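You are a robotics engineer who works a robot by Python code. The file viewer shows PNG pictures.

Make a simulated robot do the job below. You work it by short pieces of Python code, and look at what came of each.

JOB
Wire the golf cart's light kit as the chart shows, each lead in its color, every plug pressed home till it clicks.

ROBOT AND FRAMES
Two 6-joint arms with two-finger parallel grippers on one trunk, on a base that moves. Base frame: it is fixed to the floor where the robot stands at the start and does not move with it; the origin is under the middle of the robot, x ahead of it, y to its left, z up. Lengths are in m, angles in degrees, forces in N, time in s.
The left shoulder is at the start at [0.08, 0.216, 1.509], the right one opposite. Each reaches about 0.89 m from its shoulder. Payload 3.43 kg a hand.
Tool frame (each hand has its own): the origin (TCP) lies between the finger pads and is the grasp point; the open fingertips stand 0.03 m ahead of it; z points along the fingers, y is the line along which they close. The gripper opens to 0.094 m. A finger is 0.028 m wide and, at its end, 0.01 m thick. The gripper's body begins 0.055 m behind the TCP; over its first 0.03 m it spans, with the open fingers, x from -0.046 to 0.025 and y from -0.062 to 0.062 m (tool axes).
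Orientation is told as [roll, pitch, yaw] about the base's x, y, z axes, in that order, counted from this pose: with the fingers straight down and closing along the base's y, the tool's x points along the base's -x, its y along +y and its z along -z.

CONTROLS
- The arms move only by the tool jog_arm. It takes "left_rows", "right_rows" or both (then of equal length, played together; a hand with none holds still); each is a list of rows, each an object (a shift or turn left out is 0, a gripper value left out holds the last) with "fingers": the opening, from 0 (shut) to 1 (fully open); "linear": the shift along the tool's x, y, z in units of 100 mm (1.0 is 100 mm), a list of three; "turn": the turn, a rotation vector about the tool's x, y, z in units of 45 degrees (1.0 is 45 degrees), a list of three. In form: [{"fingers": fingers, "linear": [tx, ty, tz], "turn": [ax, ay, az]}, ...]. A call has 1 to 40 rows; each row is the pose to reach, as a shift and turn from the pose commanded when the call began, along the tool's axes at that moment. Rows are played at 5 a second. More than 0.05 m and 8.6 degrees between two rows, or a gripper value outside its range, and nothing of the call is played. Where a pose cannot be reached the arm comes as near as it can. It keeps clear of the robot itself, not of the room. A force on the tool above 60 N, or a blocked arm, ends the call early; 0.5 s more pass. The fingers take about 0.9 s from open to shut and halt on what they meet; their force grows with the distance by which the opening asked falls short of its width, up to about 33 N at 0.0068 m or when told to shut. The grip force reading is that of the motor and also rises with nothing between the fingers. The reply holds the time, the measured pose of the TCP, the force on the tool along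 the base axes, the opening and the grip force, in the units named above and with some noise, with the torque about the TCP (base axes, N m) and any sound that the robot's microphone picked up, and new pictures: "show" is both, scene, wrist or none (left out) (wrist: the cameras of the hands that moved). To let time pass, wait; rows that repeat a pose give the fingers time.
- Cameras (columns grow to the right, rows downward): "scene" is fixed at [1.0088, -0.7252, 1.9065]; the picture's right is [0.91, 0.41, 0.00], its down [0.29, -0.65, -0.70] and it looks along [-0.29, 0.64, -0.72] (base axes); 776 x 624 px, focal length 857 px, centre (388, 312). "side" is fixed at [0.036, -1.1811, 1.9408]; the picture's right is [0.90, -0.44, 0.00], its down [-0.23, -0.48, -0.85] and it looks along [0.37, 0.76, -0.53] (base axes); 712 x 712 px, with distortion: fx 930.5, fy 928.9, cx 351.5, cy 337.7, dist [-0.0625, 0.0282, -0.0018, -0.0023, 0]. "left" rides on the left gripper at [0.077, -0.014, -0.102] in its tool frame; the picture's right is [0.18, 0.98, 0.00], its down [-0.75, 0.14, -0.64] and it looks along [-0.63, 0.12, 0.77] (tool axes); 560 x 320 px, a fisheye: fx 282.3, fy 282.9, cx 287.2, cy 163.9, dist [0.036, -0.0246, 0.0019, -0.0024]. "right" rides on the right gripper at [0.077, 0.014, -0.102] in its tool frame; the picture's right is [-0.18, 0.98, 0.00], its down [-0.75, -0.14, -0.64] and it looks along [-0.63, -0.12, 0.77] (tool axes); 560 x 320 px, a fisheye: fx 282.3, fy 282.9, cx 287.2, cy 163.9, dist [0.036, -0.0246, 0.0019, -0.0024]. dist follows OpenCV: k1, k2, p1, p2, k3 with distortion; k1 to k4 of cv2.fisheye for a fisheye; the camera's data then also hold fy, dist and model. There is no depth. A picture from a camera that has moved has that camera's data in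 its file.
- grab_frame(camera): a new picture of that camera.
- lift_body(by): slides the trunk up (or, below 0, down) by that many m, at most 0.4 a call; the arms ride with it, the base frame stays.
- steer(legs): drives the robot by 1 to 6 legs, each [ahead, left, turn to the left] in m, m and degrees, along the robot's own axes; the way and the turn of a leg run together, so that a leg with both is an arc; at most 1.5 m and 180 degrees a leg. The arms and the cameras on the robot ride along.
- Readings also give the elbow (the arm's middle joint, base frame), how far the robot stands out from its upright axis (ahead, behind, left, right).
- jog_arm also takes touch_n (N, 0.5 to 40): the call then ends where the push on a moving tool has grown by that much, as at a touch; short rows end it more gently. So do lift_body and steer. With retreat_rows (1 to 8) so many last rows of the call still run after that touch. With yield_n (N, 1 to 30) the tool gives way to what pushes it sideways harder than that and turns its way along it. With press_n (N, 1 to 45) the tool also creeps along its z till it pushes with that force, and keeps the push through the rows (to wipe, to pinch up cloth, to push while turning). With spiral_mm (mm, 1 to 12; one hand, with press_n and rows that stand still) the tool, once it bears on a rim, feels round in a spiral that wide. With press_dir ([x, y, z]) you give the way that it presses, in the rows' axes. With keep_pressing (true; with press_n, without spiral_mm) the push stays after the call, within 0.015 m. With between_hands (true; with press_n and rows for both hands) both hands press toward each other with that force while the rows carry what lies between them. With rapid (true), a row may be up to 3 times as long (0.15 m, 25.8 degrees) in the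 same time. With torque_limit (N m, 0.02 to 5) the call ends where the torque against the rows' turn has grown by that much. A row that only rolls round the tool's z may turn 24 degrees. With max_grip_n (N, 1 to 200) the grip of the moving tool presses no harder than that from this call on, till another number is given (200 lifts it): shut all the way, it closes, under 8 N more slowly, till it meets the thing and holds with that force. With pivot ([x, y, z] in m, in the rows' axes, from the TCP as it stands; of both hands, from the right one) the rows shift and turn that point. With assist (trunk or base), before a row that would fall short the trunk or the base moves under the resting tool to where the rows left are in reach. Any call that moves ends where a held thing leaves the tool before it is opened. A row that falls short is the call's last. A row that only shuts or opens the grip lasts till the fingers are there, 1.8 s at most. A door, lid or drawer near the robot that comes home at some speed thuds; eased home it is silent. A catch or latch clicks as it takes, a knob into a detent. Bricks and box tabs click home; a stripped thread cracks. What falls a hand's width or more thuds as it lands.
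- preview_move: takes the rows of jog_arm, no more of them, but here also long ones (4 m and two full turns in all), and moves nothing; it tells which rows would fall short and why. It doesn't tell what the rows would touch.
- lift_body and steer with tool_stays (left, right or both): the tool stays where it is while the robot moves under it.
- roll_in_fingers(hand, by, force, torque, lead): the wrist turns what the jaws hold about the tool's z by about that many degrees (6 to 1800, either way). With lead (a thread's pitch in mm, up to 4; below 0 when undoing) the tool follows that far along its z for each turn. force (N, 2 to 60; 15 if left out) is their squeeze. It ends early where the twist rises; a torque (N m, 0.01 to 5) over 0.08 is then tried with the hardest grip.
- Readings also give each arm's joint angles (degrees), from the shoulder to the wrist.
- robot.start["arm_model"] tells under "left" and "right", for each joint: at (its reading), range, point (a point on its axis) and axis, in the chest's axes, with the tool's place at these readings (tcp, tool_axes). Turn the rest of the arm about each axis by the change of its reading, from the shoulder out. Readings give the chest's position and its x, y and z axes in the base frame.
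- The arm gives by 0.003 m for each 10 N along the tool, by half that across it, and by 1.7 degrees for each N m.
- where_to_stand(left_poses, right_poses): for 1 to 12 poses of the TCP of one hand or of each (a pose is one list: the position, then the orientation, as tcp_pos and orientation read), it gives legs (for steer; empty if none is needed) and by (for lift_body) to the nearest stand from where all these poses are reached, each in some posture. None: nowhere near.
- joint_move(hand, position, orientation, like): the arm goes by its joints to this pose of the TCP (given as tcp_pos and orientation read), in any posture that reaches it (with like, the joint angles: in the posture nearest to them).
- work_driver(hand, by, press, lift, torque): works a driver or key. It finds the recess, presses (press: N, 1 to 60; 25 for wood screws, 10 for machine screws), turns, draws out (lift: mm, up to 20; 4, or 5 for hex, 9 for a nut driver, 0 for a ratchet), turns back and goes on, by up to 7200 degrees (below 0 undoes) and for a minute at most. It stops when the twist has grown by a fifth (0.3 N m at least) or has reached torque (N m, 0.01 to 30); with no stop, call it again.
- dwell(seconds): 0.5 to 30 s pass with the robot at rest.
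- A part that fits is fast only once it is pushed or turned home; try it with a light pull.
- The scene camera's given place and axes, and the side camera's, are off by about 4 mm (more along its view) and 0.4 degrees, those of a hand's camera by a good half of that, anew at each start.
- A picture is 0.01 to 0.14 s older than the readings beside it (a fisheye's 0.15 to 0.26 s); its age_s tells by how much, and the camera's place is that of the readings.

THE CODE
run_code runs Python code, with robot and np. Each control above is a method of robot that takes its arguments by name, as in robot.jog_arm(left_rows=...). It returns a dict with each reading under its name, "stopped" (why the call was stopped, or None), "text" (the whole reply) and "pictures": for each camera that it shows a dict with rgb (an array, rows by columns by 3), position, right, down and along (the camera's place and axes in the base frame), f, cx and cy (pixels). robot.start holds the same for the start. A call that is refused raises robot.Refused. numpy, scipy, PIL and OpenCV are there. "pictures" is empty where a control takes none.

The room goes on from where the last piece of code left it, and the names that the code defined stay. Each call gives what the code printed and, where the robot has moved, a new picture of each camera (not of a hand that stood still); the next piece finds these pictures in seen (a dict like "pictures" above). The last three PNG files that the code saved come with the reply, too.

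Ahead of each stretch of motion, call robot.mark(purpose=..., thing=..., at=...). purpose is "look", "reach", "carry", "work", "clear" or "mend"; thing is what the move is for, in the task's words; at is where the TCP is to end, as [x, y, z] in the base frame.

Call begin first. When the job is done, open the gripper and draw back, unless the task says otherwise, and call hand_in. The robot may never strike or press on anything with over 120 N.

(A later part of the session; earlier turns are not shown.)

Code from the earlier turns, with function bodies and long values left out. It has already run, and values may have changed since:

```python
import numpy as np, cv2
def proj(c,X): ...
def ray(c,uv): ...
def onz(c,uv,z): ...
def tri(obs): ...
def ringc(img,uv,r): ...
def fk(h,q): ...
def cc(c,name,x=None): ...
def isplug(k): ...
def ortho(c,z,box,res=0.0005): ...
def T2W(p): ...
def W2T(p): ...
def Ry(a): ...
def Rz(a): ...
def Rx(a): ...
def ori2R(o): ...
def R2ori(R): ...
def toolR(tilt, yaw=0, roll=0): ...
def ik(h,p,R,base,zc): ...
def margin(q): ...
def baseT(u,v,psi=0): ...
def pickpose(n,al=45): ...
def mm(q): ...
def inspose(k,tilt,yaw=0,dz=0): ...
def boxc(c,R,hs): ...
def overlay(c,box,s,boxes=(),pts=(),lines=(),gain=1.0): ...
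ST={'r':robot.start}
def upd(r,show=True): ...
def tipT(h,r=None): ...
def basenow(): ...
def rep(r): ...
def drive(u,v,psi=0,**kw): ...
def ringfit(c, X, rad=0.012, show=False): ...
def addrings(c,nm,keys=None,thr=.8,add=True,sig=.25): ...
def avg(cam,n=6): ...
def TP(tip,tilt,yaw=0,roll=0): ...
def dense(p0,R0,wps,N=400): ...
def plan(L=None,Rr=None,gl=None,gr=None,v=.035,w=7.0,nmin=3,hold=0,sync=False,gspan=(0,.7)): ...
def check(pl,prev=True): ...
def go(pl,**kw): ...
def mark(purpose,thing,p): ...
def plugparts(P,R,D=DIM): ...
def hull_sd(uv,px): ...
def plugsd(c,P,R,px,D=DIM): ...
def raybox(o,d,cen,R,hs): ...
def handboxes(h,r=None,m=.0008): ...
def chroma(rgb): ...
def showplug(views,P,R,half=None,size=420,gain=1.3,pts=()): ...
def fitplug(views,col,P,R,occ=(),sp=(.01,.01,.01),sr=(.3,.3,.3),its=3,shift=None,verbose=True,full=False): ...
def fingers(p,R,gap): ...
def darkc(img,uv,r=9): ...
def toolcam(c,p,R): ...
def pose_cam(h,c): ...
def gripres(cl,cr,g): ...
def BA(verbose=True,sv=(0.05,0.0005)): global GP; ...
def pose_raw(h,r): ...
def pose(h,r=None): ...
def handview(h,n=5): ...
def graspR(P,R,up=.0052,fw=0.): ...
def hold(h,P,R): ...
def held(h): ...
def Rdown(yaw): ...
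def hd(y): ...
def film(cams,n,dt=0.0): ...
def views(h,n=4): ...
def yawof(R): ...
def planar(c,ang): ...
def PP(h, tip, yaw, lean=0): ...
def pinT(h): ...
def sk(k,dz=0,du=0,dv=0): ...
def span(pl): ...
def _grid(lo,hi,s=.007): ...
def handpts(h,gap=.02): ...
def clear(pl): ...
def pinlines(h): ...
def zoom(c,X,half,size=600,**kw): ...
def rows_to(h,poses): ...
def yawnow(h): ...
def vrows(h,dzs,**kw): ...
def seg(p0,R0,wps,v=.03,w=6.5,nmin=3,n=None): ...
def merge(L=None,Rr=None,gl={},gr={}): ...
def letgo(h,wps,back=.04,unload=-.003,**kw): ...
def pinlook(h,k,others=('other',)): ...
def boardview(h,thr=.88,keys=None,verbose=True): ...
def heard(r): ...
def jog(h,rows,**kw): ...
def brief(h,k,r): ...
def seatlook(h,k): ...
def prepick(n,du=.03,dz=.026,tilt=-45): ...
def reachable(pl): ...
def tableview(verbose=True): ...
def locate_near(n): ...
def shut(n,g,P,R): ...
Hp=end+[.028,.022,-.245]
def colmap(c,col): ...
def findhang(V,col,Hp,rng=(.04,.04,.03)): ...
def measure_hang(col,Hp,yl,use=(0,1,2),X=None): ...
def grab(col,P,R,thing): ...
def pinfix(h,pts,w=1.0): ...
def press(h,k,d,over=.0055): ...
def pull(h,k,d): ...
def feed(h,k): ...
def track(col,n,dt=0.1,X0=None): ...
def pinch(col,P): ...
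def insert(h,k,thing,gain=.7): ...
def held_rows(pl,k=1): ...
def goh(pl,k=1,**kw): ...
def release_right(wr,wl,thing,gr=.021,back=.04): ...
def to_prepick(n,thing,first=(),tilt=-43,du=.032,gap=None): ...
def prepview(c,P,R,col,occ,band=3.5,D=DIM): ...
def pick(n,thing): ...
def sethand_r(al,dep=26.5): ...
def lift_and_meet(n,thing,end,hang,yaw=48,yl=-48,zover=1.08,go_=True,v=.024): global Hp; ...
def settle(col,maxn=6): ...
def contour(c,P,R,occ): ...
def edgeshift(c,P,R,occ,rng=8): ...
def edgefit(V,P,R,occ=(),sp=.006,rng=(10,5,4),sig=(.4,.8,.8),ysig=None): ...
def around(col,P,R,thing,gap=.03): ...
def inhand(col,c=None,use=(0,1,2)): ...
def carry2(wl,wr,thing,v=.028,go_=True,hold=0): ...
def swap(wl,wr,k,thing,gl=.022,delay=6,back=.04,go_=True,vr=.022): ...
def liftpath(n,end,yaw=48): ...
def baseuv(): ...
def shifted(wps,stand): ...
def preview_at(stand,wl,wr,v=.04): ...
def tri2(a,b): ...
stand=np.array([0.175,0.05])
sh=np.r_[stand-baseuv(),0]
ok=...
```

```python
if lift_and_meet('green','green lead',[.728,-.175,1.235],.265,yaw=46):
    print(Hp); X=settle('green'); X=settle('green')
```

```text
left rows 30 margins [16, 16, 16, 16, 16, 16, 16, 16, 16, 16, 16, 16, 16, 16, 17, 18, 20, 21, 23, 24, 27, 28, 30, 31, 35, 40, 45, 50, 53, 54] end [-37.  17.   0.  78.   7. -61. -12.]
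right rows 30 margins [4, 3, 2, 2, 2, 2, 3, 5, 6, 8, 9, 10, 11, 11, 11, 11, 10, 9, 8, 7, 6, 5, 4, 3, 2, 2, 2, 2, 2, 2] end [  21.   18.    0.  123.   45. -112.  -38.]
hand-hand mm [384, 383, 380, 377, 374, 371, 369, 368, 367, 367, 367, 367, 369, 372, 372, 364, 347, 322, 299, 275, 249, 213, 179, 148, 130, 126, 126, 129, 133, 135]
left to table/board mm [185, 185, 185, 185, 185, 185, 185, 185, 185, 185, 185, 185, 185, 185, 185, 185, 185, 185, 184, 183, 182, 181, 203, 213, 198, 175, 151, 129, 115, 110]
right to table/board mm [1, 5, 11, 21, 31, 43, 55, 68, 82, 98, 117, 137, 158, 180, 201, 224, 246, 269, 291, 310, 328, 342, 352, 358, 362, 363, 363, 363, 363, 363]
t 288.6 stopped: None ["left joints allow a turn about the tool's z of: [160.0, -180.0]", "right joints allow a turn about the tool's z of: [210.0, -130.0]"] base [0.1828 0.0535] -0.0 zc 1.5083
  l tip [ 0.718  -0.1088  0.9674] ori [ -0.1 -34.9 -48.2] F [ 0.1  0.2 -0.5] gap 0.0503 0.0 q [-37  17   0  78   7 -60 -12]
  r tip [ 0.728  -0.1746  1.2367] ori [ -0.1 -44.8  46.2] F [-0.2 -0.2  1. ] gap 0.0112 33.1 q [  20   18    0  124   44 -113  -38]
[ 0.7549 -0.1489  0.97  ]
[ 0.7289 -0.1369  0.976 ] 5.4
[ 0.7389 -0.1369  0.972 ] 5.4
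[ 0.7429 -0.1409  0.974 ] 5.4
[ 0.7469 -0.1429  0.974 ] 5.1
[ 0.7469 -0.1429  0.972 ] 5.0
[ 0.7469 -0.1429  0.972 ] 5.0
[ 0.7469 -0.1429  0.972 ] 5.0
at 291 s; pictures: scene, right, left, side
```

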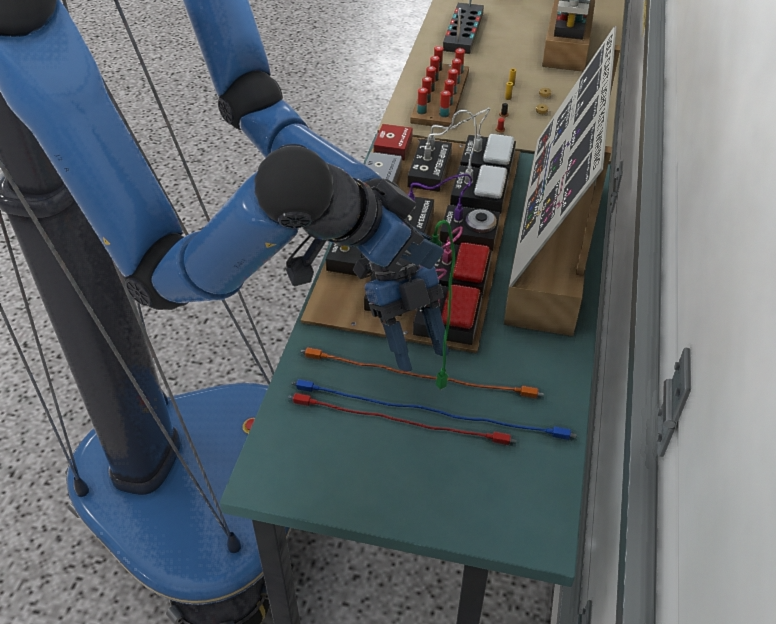

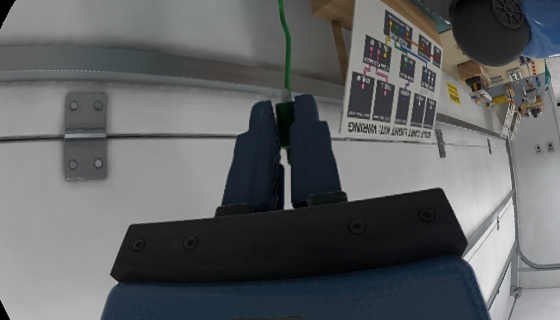

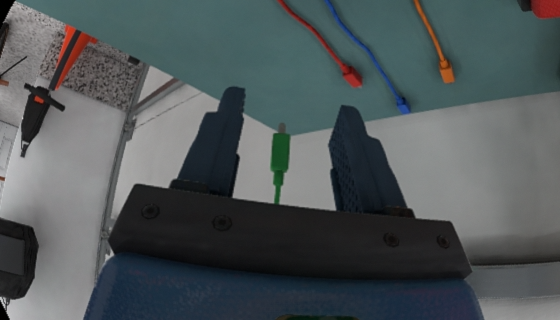

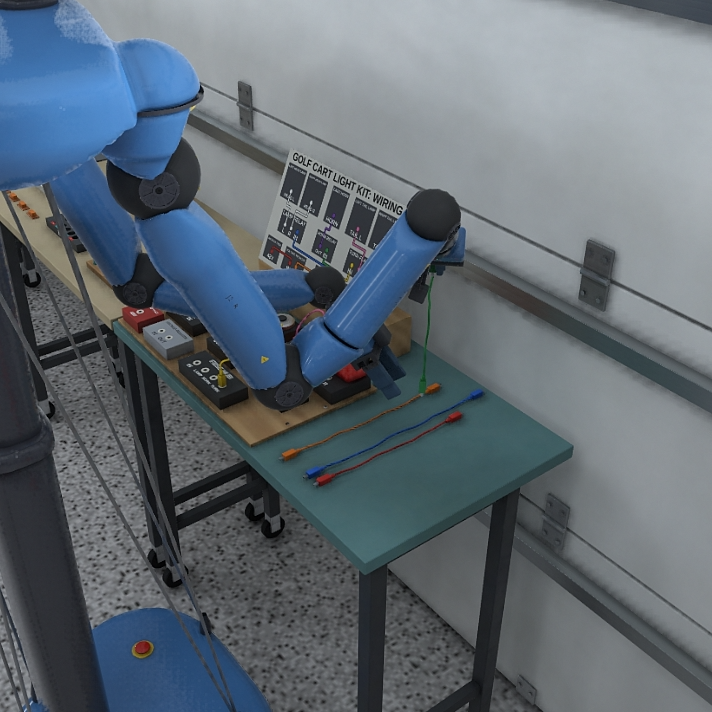

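```python
P,R=measure_hang('green',Hp,-48)
```

```text
found [ 0.7489 -0.1429  0.974 ] 7.8
green d mm [-0.2 -0.1 -2.3] deg [-3.2  1.9 -2.8] sig [0.3 0.1 1. ] [1.6 1.5 0.4] shift,dil [ 0.   0.   0.2  0.9  0.3  0.2 -0.2 -0.1 -0. ] npx [754, 282, 242] rms 0.14
plug [ 0.7473 -0.1413  0.9742] axis [-0.0581 -0.0092 -0.9983] yaw -44.7 tip [ 0.7172 -0.1093  0.9677]
at 291 s; pictures: a.png
```

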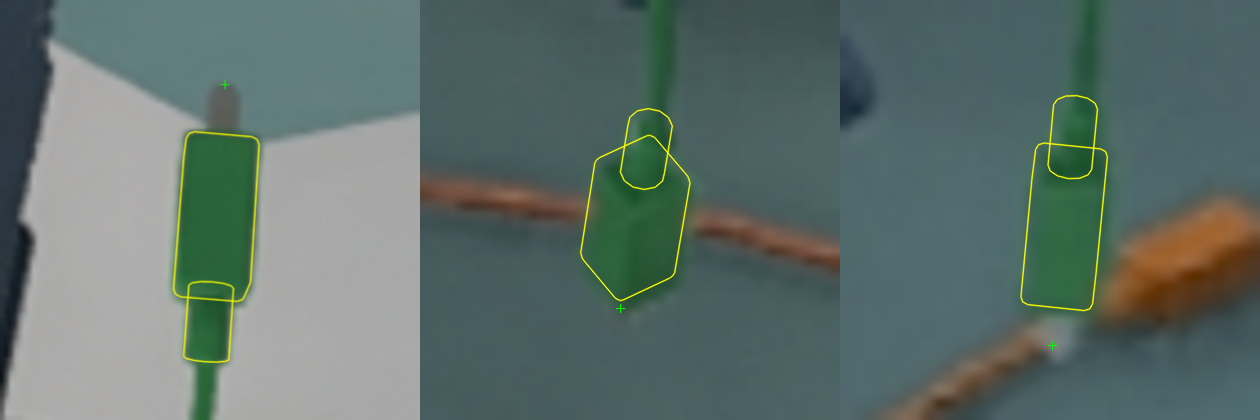

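```python
P,R=around('green',P,R,'green lead, hanging plug')
```

```text
t 292.9 in tool [-0.9  0.4 32.2] moved [ 2.8 -2.7  0. ] yaw 0.2
at 293 s; pictures: scene, left, side, b.png
```

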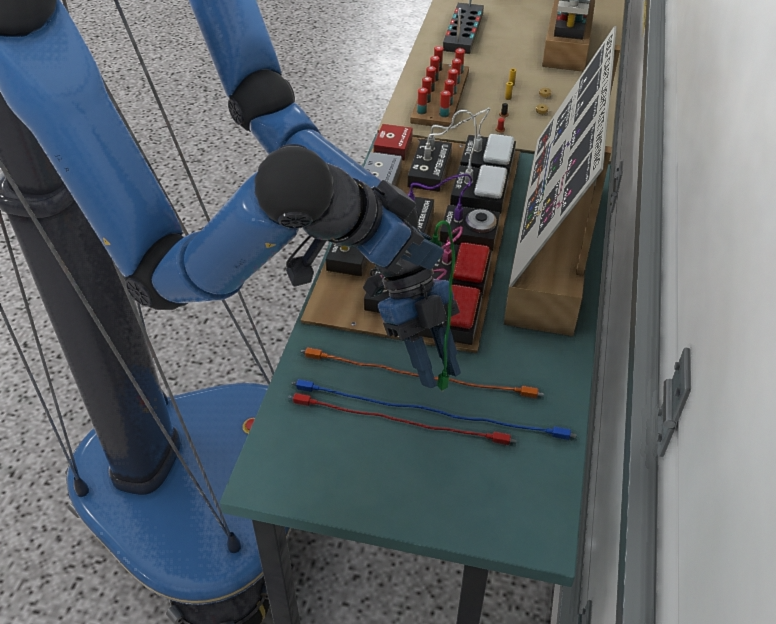

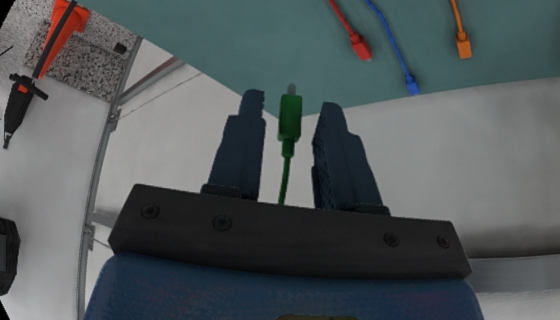

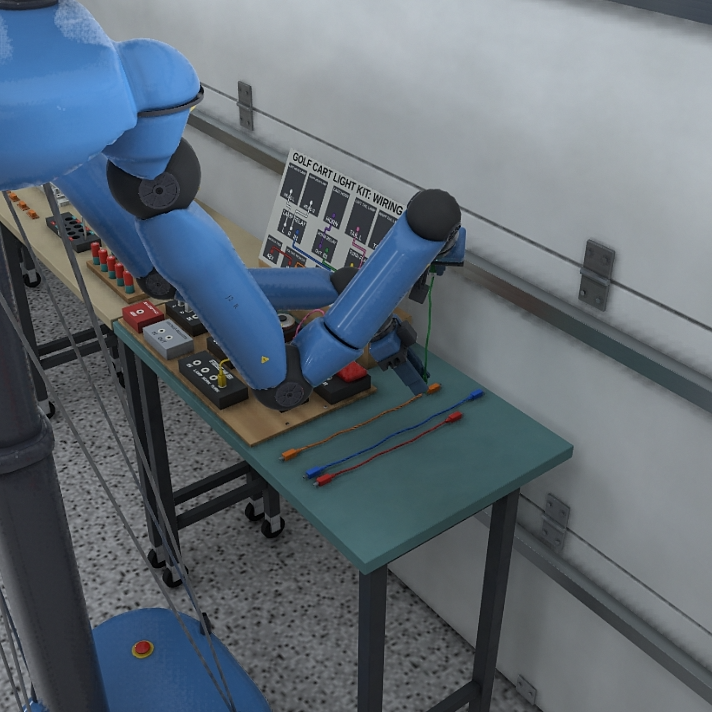

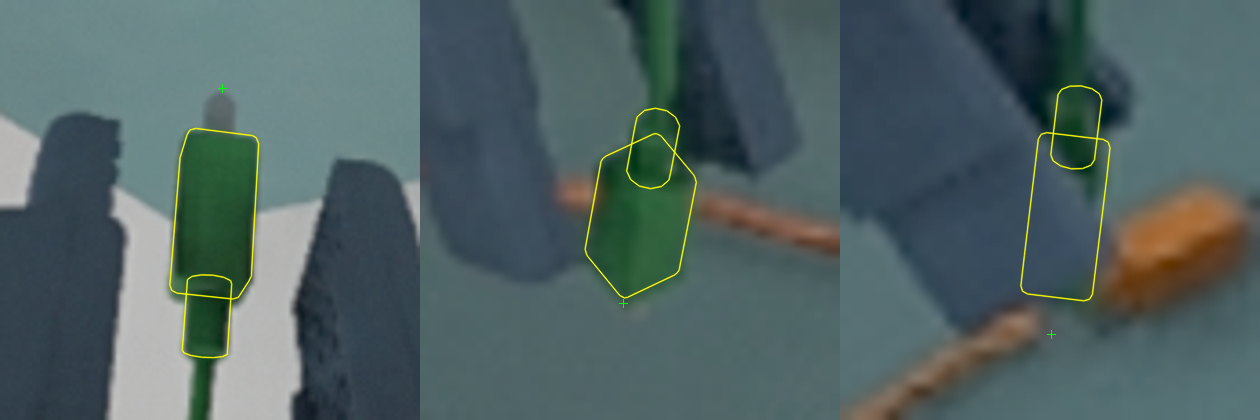

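```python
pinch('green',P)
```

```text
shift [-2.4  0.2  3.8] gap 0.0112 32.8
green d mm [ 1.8  0.1 -3. ] deg [0.  0.  0.2] sig [0.5 0.2 1. ] [0.2 0.2 0.2] shift,dil [ 0.   0.  -0.4  0.6  0.   0.   0.1  0.3  0. ] npx [447, 127, 0] rms 0.34
in hand left [ 3.5  0.1 28.8] axis [0.5783 0.0035 0.8159] tip [16.2  0.2 46.7]
at 294 s; pictures: scene, left, side, a.png
```

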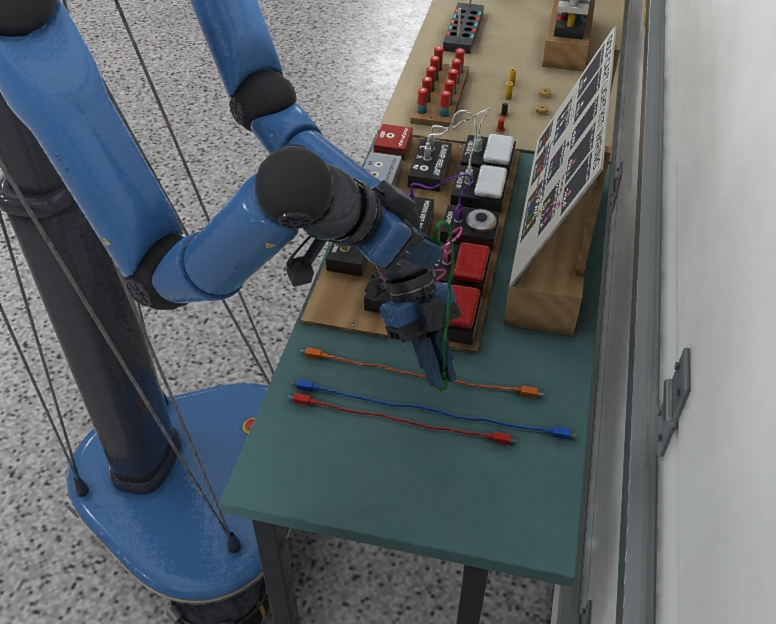

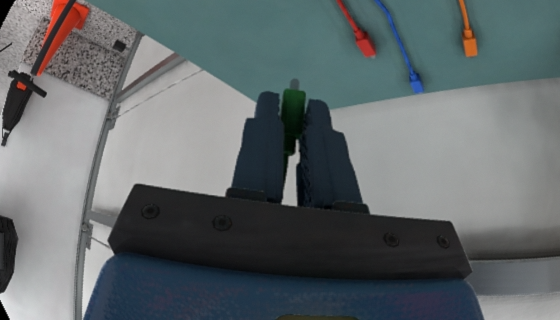

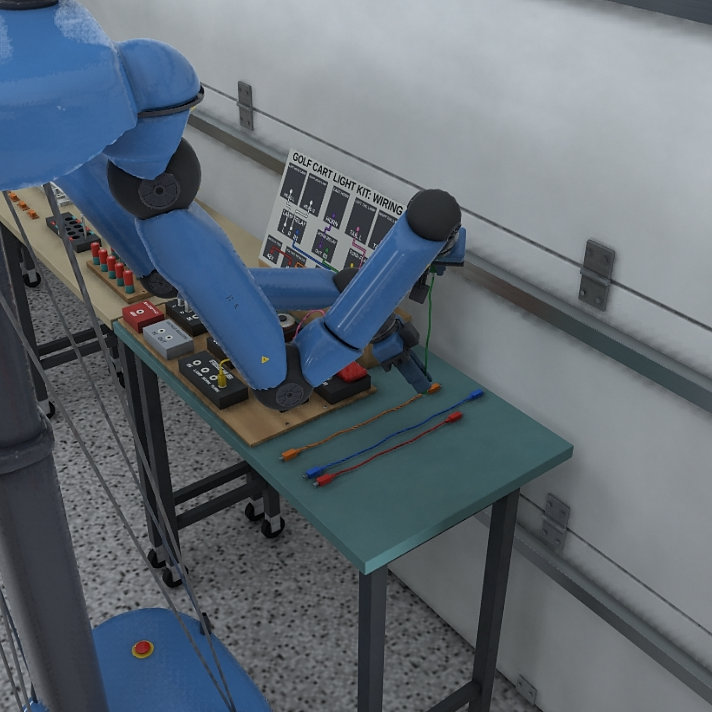

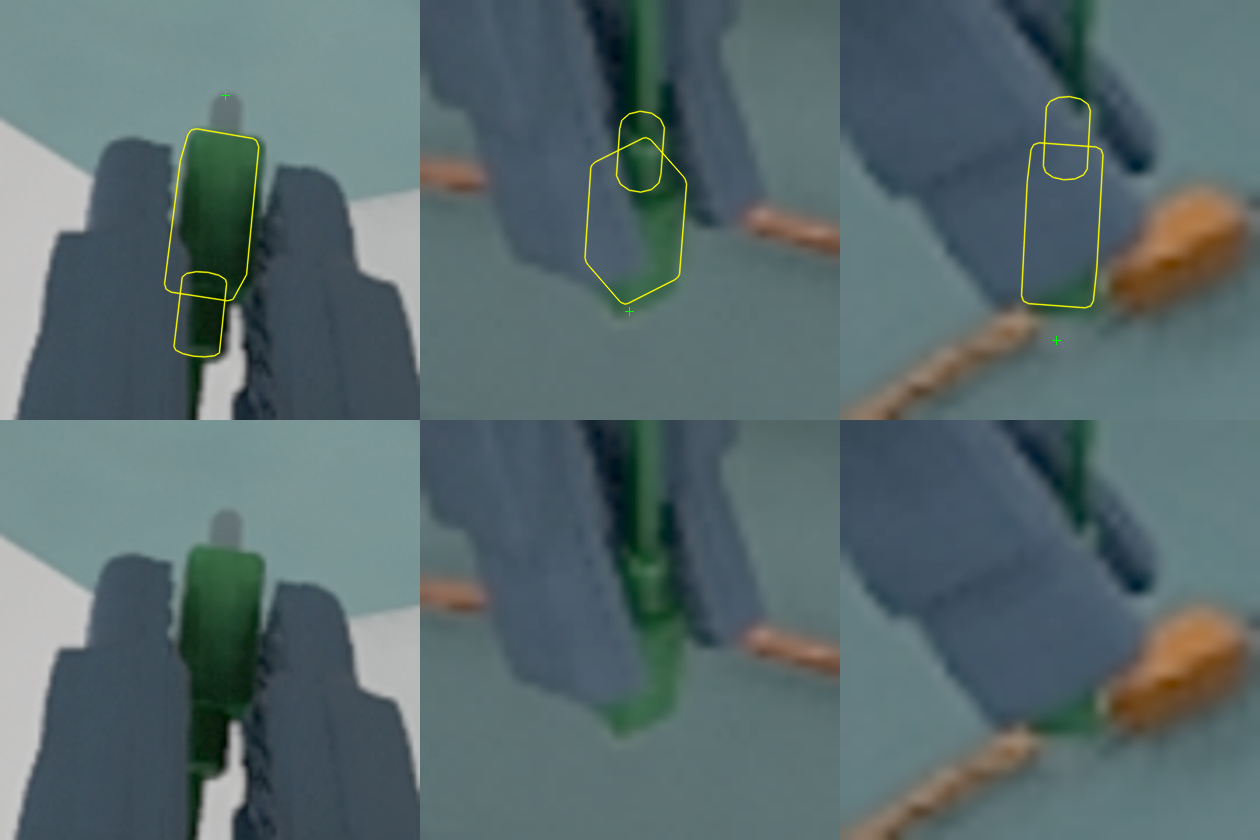

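```python
inhand('green')
for stand in[(0.11,0.25),(0.085,0.25),(0.085,0.21),(0.085,0.29),(0.06,0.22)]:
    wl=[PP('left',sk('HR_IN',.185,-.02),-12),PP('left',sk('HR_IN',.013),-4),PP('left',sk('HR_IN',-.012),-4),TP([0.545,0.38,1.0],35,-48),TP([0.545,0.38,1.0],35,-48)]
    wr=[PP('right',np.array([.525,.145,1.108]),30),PP('right',np.array([.52,.145,1.015]),30),PP('right',np.array([.52,.145,1.015]),30),PP('right',sk('FH_HORN',.012),5),PP('right',sk('FH_HORN',-.012),5)]
    print(stand,*preview_at(stand,wl,wr))
clear(merge(wl,wr))
```

```text
green d mm [ 1.7  0.  -3.1] deg [0.  0.  0.3] sig [0.5 0.2 1. ] [0.2 0.2 0.2] shift,dil [ 0.   0.  -0.4  0.7  0.  -0.   0.1  0.3  0. ] npx [460, 123, 0] rms 0.37
in hand left [ 3.6  0.  28.6] axis [0.5783 0.0045 0.8158] tip [16.3  0.1 46.5]
(0.11, 0.25) OK {'left': [20, 50, 55, 28, 28], 'right': [3, 17, 17, 43, 48]}
(0.085, 0.25) OK {'left': [24, 54, 59, 31, 31], 'right': [6, 19, 19, 45, 50]}
(0.085, 0.21) OK {'left': [21, 51, 56, 29, 29], 'right': [7, 20, 20, 49, 54]}
(0.085, 0.29) OK {'left': [25, 54, 58, 32, 32], 'right': [6, 19, 19, 42, 46]}
(0.06, 0.22) OK {'left': [26, 56, 61, 30, 30], 'right': [10, 23, 23, 50, 55]}
hand-hand mm [90, 81, 84, 113, 117]
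left to table/board mm [185, 13, -11, 88, 88]
right to table/board mm [219, 125, 125, 12, -11]
at 294 s; pictures: scene, side, a.png
```

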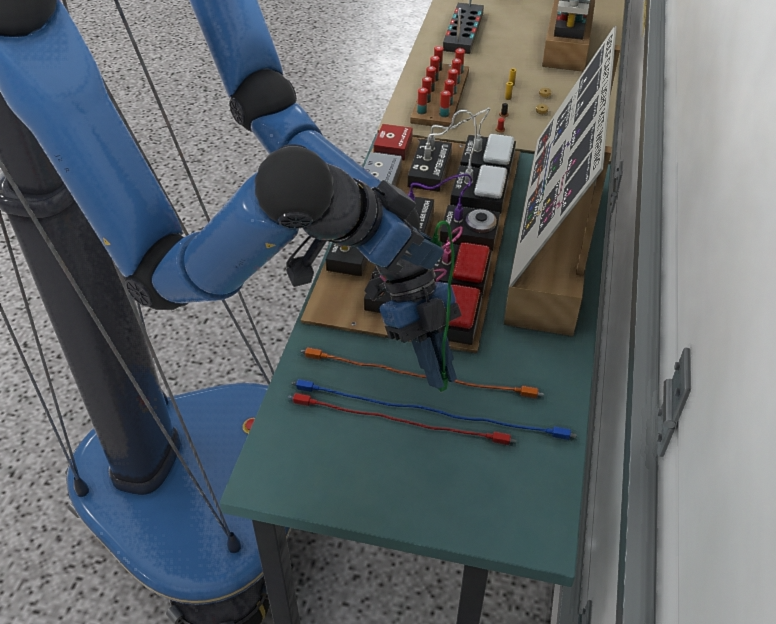

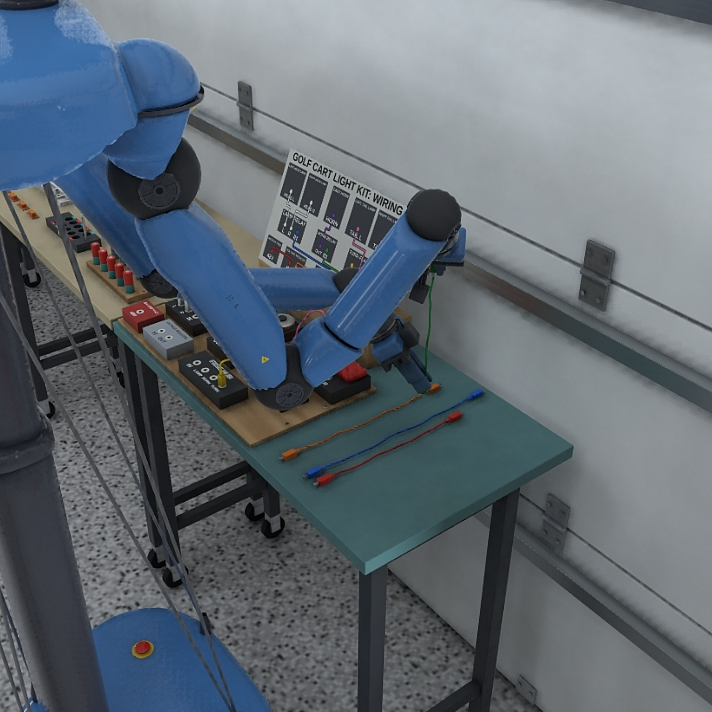

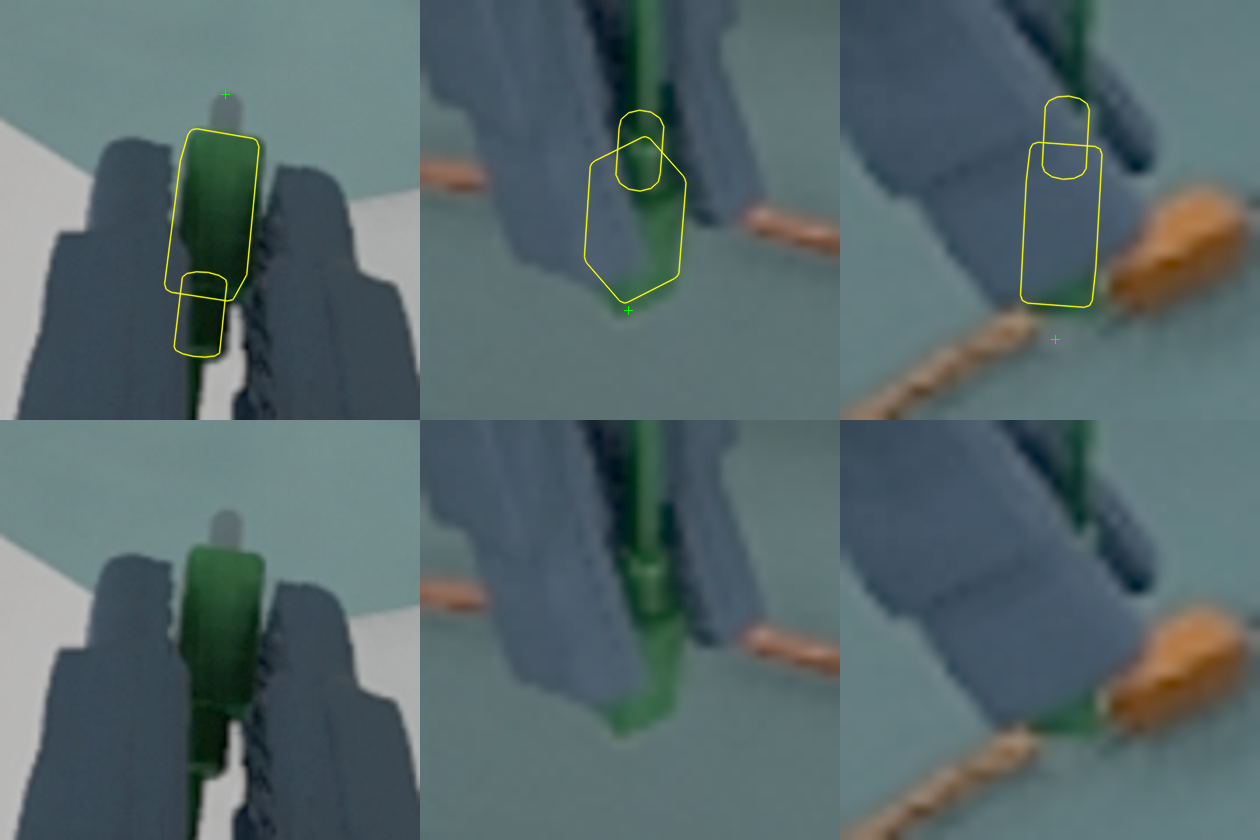

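```python
stand=np.array([0.095,0.23]); sh=np.r_[stand-baseuv(),0]
Lp=np.array([0.585,0.295,1.072])-sh; Rp_=np.array([0.525,0.145,1.108])-sh
pl_,pr_=pinT('left'),pinT('right'); print(pl_,pr_,Lp,Rp_)
wl=[PP('left',pl_+[-.01,.04,.08],-40),PP('left',np.array([0.705,-0.01,1.07]),-28),PP('left',Lp,-12)]
wr=[PP('right',pr_+[-.028,-.015,-.02],42),PP('right',np.array([0.66,-0.135,1.145]),36),PP('right',Rp_,30)]
if carry2(wl,wr,'green lead'):
    mark('carry','green lead',pose('left')[0]+T2W(sh)); r=drive(*stand)
    print(pinT('left'),pinT('right'))
```

```text
[ 0.7493 -0.1439  0.951 ] [ 0.731  -0.1713  1.2163] [0.6728 0.1185 1.072 ] [ 0.6128 -0.0315  1.108 ]
left rows 16 margins [44, 48, 51, 46, 42, 38, 35, 32, 30, 29, 28, 27, 25, 22, 21, 21] end [-24.  -3.   0. 126.  -7. -88.  10.]
right rows 16 margins [2, 2, 3, 4, 7, 9, 12, 10, 9, 7, 6, 6, 5, 5, 5, 5] end [-13. -18.   0. 141.  12. -79. -15.]
span [0.262 0.248 0.224 0.196 0.172 0.155 0.143 0.136 0.136 0.139 0.144 0.15  0.156 0.161 0.164 0.166]
hand-hand mm [99, 89, 79, 67, 54, 45, 42, 43, 50, 58, 66, 74, 80, 85, 88, 89]
left to table/board mm [104, 116, 137, 159, 178, 193, 204, 213, 218, 208, 196, 182, 182, 182, 182, 182]
right to table/board mm [364, 359, 351, 338, 326, 314, 304, 295, 286, 279, 273, 267, 262, 259, 257, 257]
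t 297.4 stopped: None ["left joints allow a turn about the tool's z of: [180.0, -160.0]", "right joints allow a turn about the tool's z of: [180.0, -150.0]"] base [0.1828 0.0535] -0.0 zc 1.5083
  l tip [0.6781 0.1183 1.0954] ori [ -0.  -35.1 -11.5] F [-0.5  0.5 -0.1] gap 0.0115 32.5 q [-24  -2   0 126  -7 -89  10]
  r tip [ 0.6105 -0.0328  1.1264] ori [  0.  -45.   29.8] F [ 0.2 -0.1  0.1] gap 0.0112 33.0 q [-13 -18   0 141  12 -79 -14]
t 299.8 stopped: None [] base [0.1015 0.2251] -0.6 zc 1.5087
  l tip [0.5903 0.2926 1.0955] ori [  0.1 -35.1 -12. ] F [-0.3 -0.3 -0.8] gap 0.0115 32.9 q [-24  -2   0 125  -7 -89  10]
  r tip [0.5214 0.1415 1.1274] ori [ -0.2 -45.   29.6] F [1.4 0.1 0.1] gap 0.0112 32.9 q [-13 -18   0 141  12 -79 -15]
[0.5866 0.2931 1.0726] [0.5254 0.144  1.1072]
at 300 s; pictures: scene, right, left, side
```

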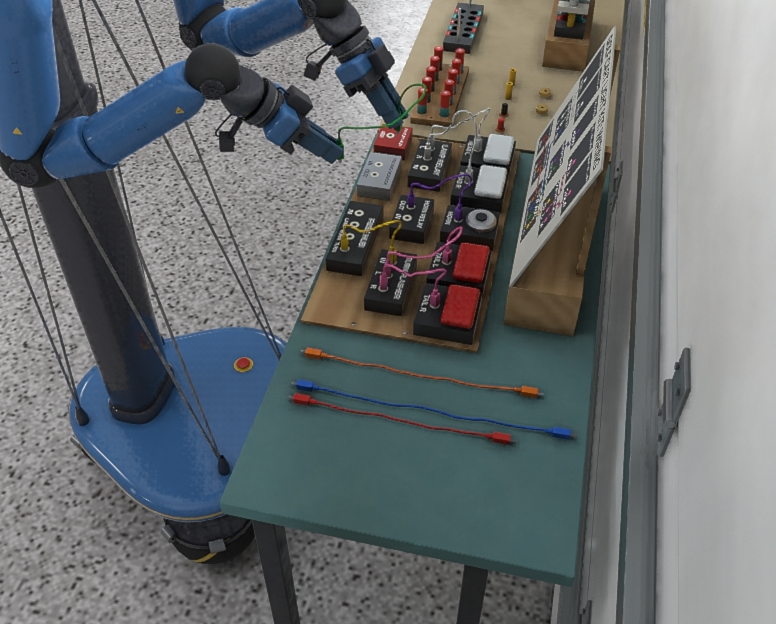

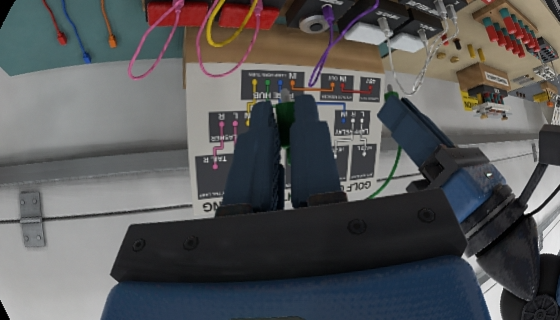

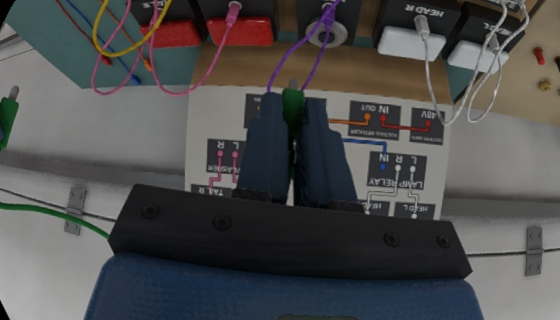

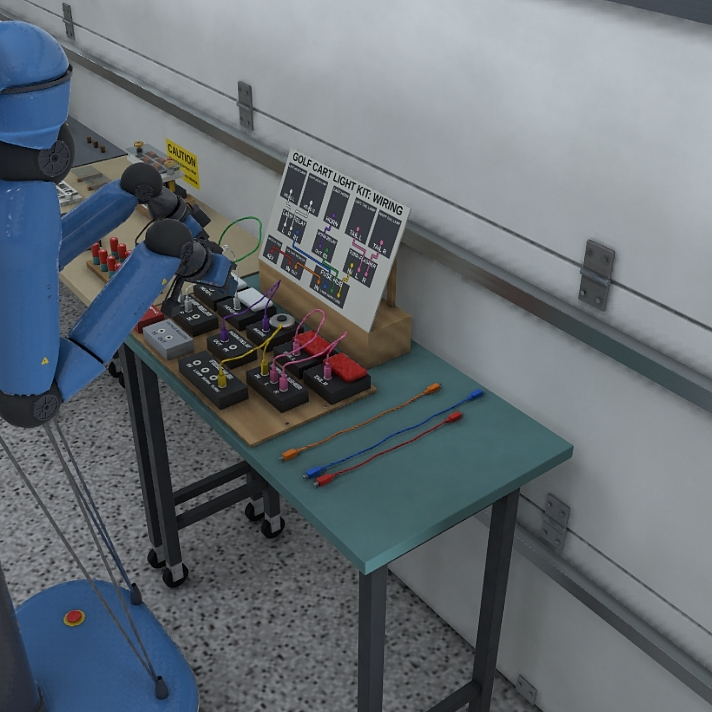

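```python
k='HR_IN'
wl=[PP('left',sk(k,.075,-.014,-.002),-5),PP('left',sk(k,.013),-3)]
wr=[PP('right',np.array([0.515,0.14,1.012]),30)]
if carry2(wl,wr,'green lead plug to HORN RELAY IN',v=.025,hold=1): pinlook('left',k)
```

```text
left rows 10 margins [20, 23, 26, 29, 32, 36, 40, 44, 48, 49] end [-25.  -5.   0.  97. -15. -59.  26.]
right rows 10 margins [5, 7, 8, 10, 11, 13, 15, 16, 18, 18] end [-14. -26.   0. 128.  13. -59. -19.]
span [0.166 0.168 0.172 0.177 0.182 0.187 0.194 0.202 0.208 0.211]
hand-hand mm [87, 85, 83, 83, 82, 82, 82, 83, 84, 84]
left to table/board mm [177, 160, 139, 118, 97, 76, 55, 35, 18, 13]
right to table/board mm [214, 205, 193, 182, 170, 158, 147, 135, 126, 123]
t 303.0 stopped: None ["left joints allow a turn about the tool's z of: [200.0, -140.0]", "right joints allow a turn about the tool's z of: [190.0, -150.0]"] base [0.1016 0.2247] -0.6 zc 1.5096
  l tip [0.6076 0.2937 0.9236] ori [ -0.  -35.1  -3.2] F [-0.6  0.   0.1] gap 0.0115 32.8 q [-26  -4   0  96 -15 -59  27]
  r tip [0.5131 0.1356 1.0321] ori [  0.  -45.   30.1] F [-0.3 -0.4  0.1] gap 0.0112 32.8 q [-12 -25   0 128  15 -60 -21]
left rings ['HR_IN', 'LR_IN'] corr deg [0.03 0.08 0.01] mm [ 0.8 -1.3  0.5] res [-0.  0. -0.  0.]
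right rings ['HR_IN'] corr deg [-0.02  0.07  0.04] mm [ 0.3 -0.7 -0.4] res [-0.1 -0. ]
pin - socket [-0.4 -3.1 12.8]
at 303 s; pictures: scene, right, left, side, a.png
```

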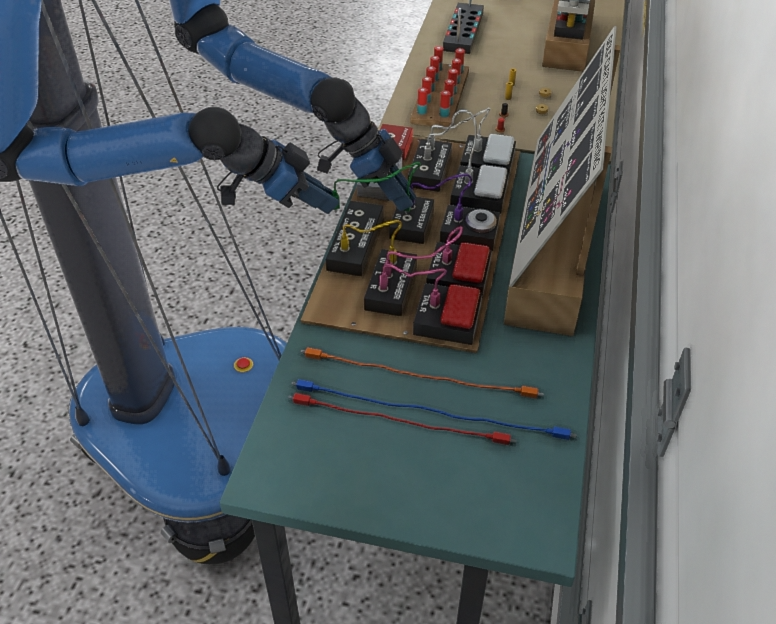

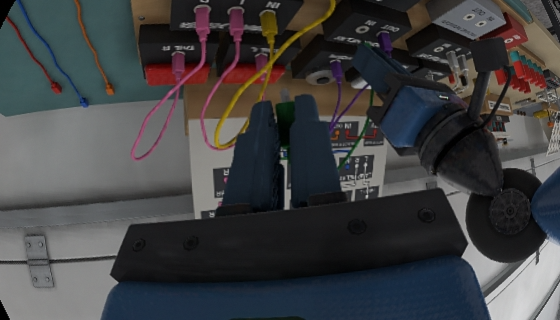

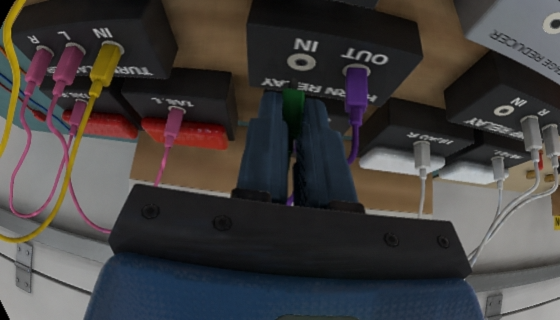

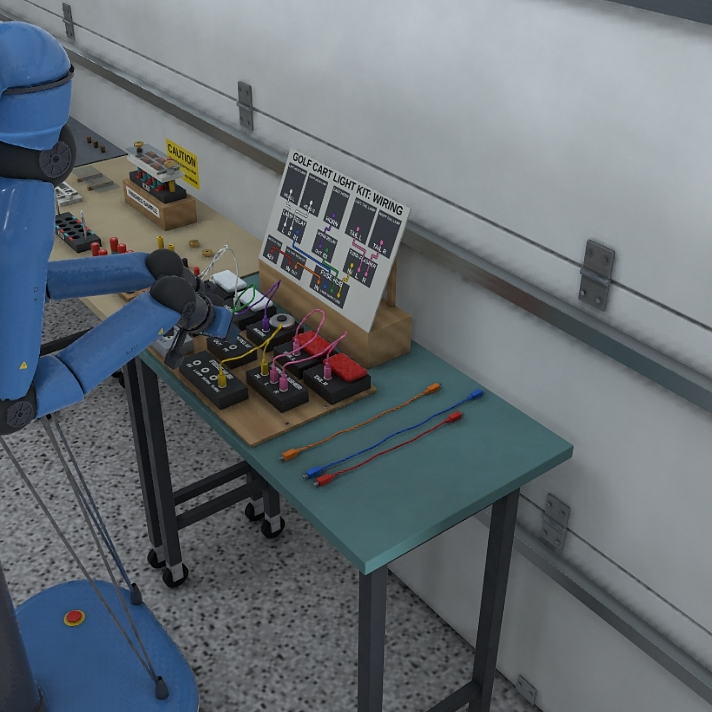

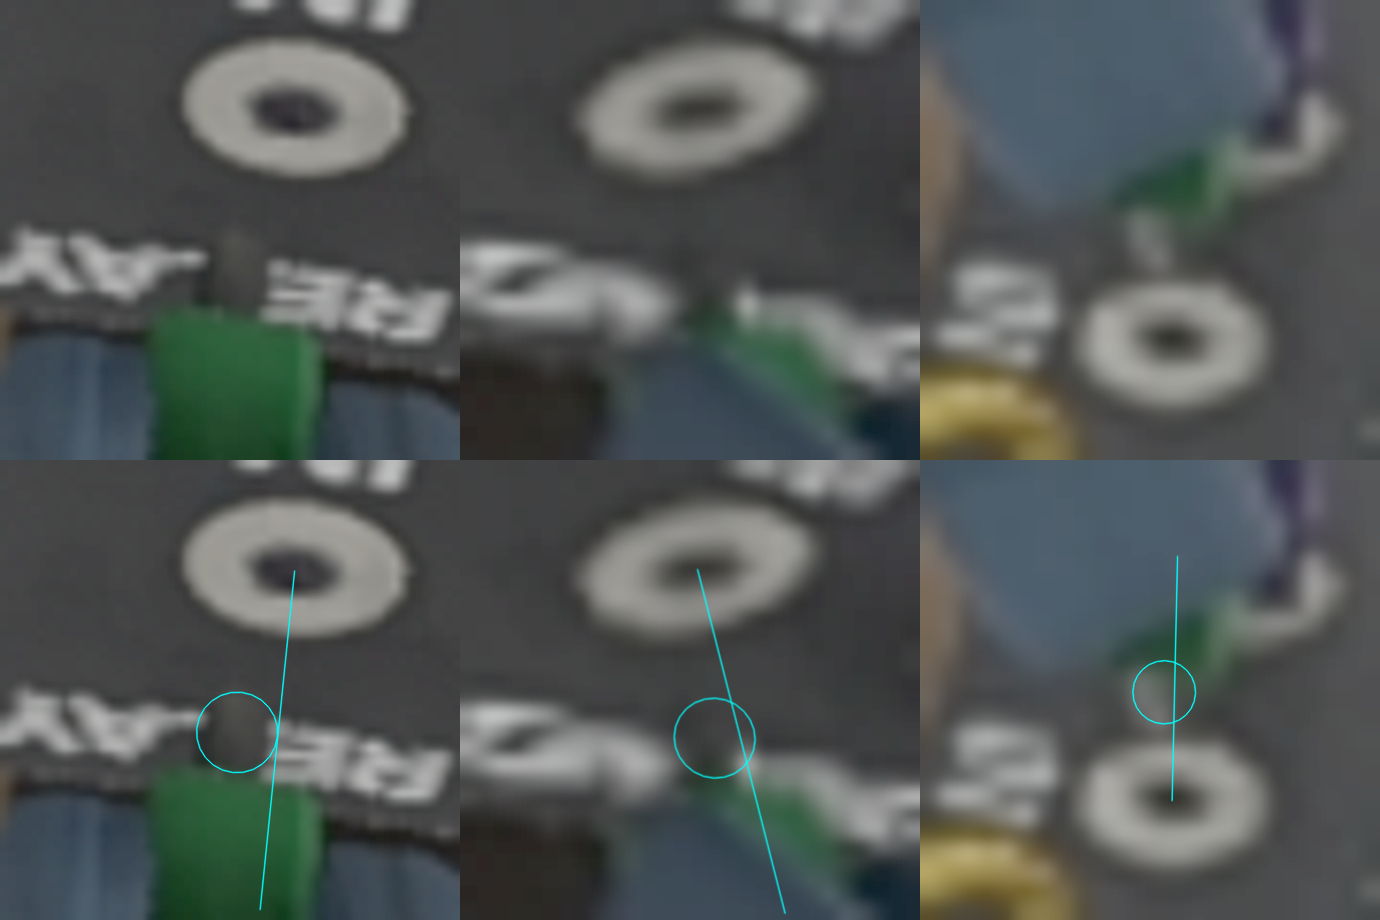

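```python
pinfix('left',{0:(236,268),1:(709,275),2:(1153,236)})
print((pinT('left')-sk(k))*1e3)
ok=insert('left',k,'green lead plug into HORN RELAY IN',gain=.8)
print(ok); seatlook('left',k)
```

```text
pin fix mm [ 0.5 -0.5 -0.4] [array([-0.7, -0.1]), array([ 0.3, -0.2]), array([ 0.2, -0.1])]
[-1.0134 -3.575  12.7782]
t 304.1 pin-socket [-0.9  0.9  4.7] F [0.1 1.3 0.4] []  gap 0.0115
t 305.3 pin-socket [0.5 1.5 0.8] F [ 0.4  0.3 -0.6] [] STOP gap 0.0115
NOT IN
False
box (254, 50, 324, 120) scale 6.571428571428571
box (346, 17, 376, 47) scale 15.333333333333334
box (394, 202, 418, 226) scale 19.166666666666668
at 305 s; pictures: scene, left, side, a.png
```

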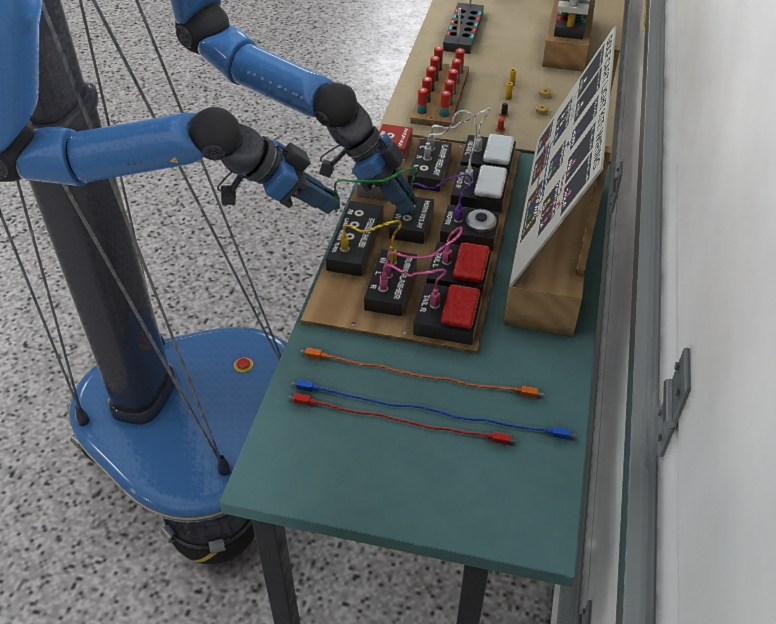

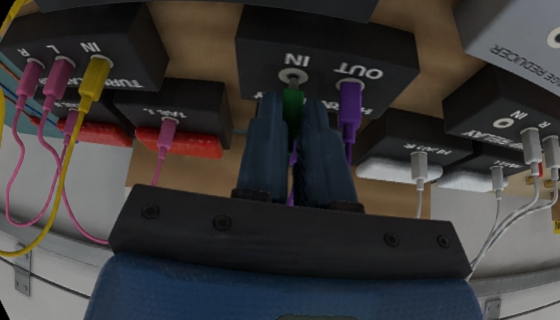

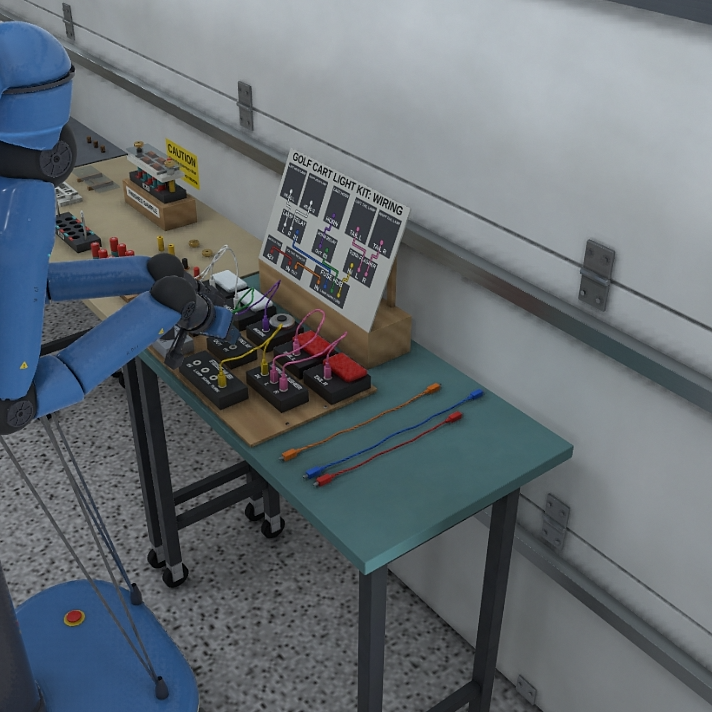

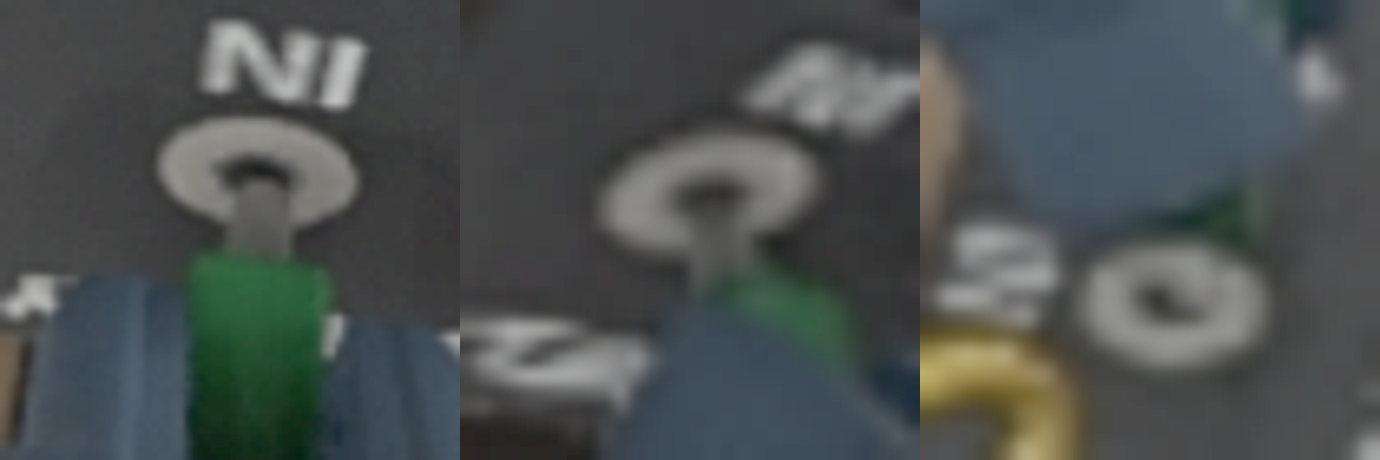

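```python
print(ST['r']['stopped']); vs=pinlook('left',k)
```

```text
stopped in row 3 (left hand): the force on the tool changed by as much as was asked; the commanded pose now lies on the row's line, as far along as the tool got
left rings ['LR_IN'] corr deg [ 0.01  0.   -0.  ] mm [0.  0.  0.1] res [-0.  0.]
right rings [] corr deg [0. 0. 0.] mm [0. 0. 0.] res []
pin - socket [0.5 1.5 0.8]
at 305 s; pictures: a.png
```

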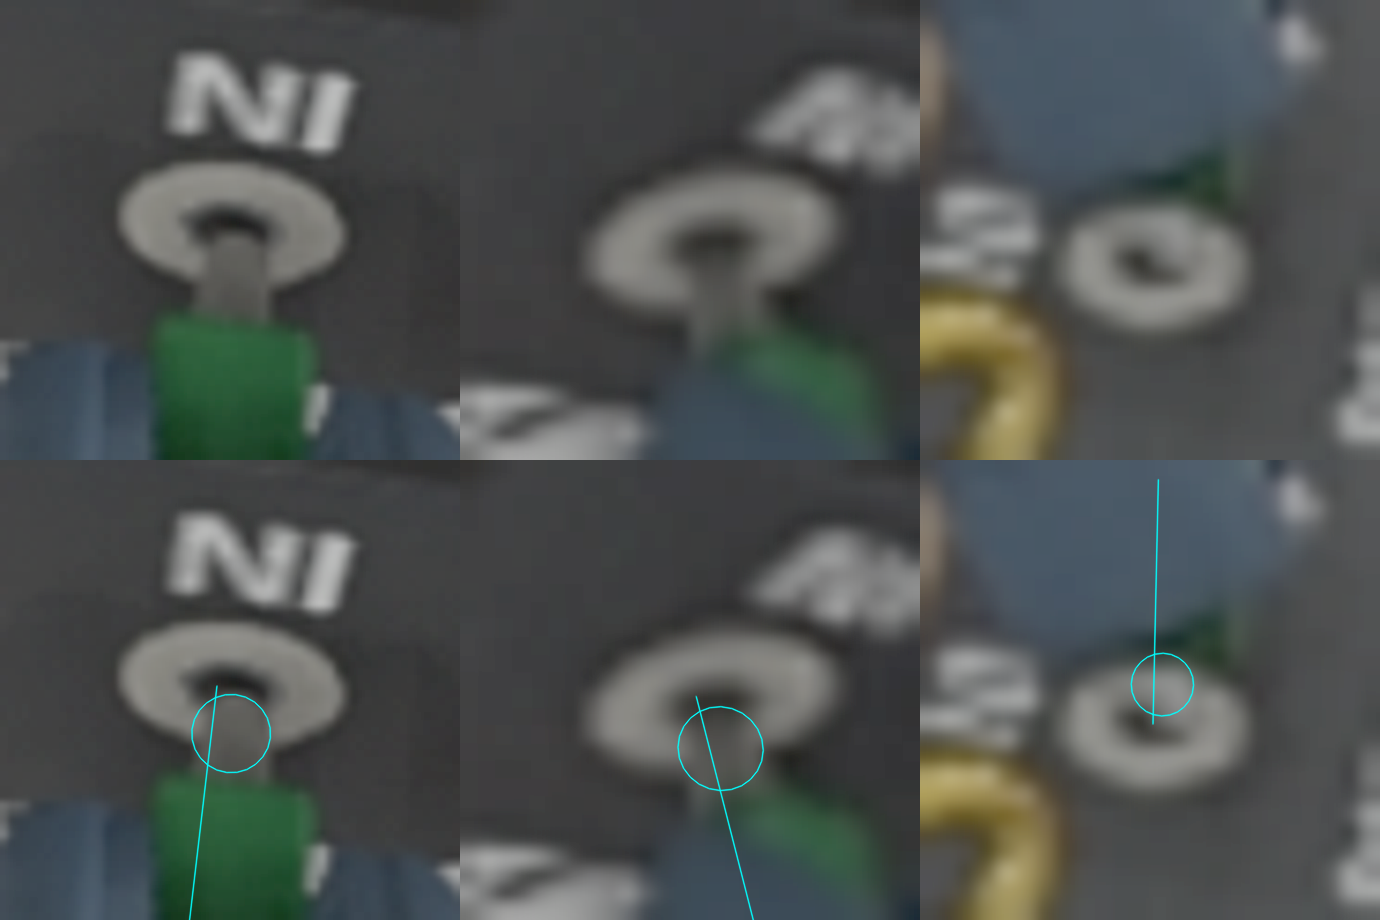

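```python
pinfix('left',{0:(221,274),1:(708,286),2:(1174,230)})
print((pinT('left')-sk(k))*1e3)
mark('work','green lead plug into HORN RELAY IN',PP('left',sk(k,-.01),yawnow('left'))[0])
ok=feed('left',k); print(ok); seatlook('left',k)
```

```text
pin fix mm [-0.6 -0.3  1. ] [array([0.5, 0.1]), array([-0.1,  0.2]), array([-0.1,  0.1])]
[1.5807 1.1201 0.3414]
t 306.5 pin-socket [ 0.6 -0.1 -1.8] F [0.5 0.2 2.7] []  gap 0.0115
NOT IN
False
box (255, 54, 325, 124) scale 6.571428571428571
box (347, 18, 377, 48) scale 15.333333333333334
box (394, 202, 418, 226) scale 19.166666666666668
at 306 s; pictures: scene, side, a.png
```

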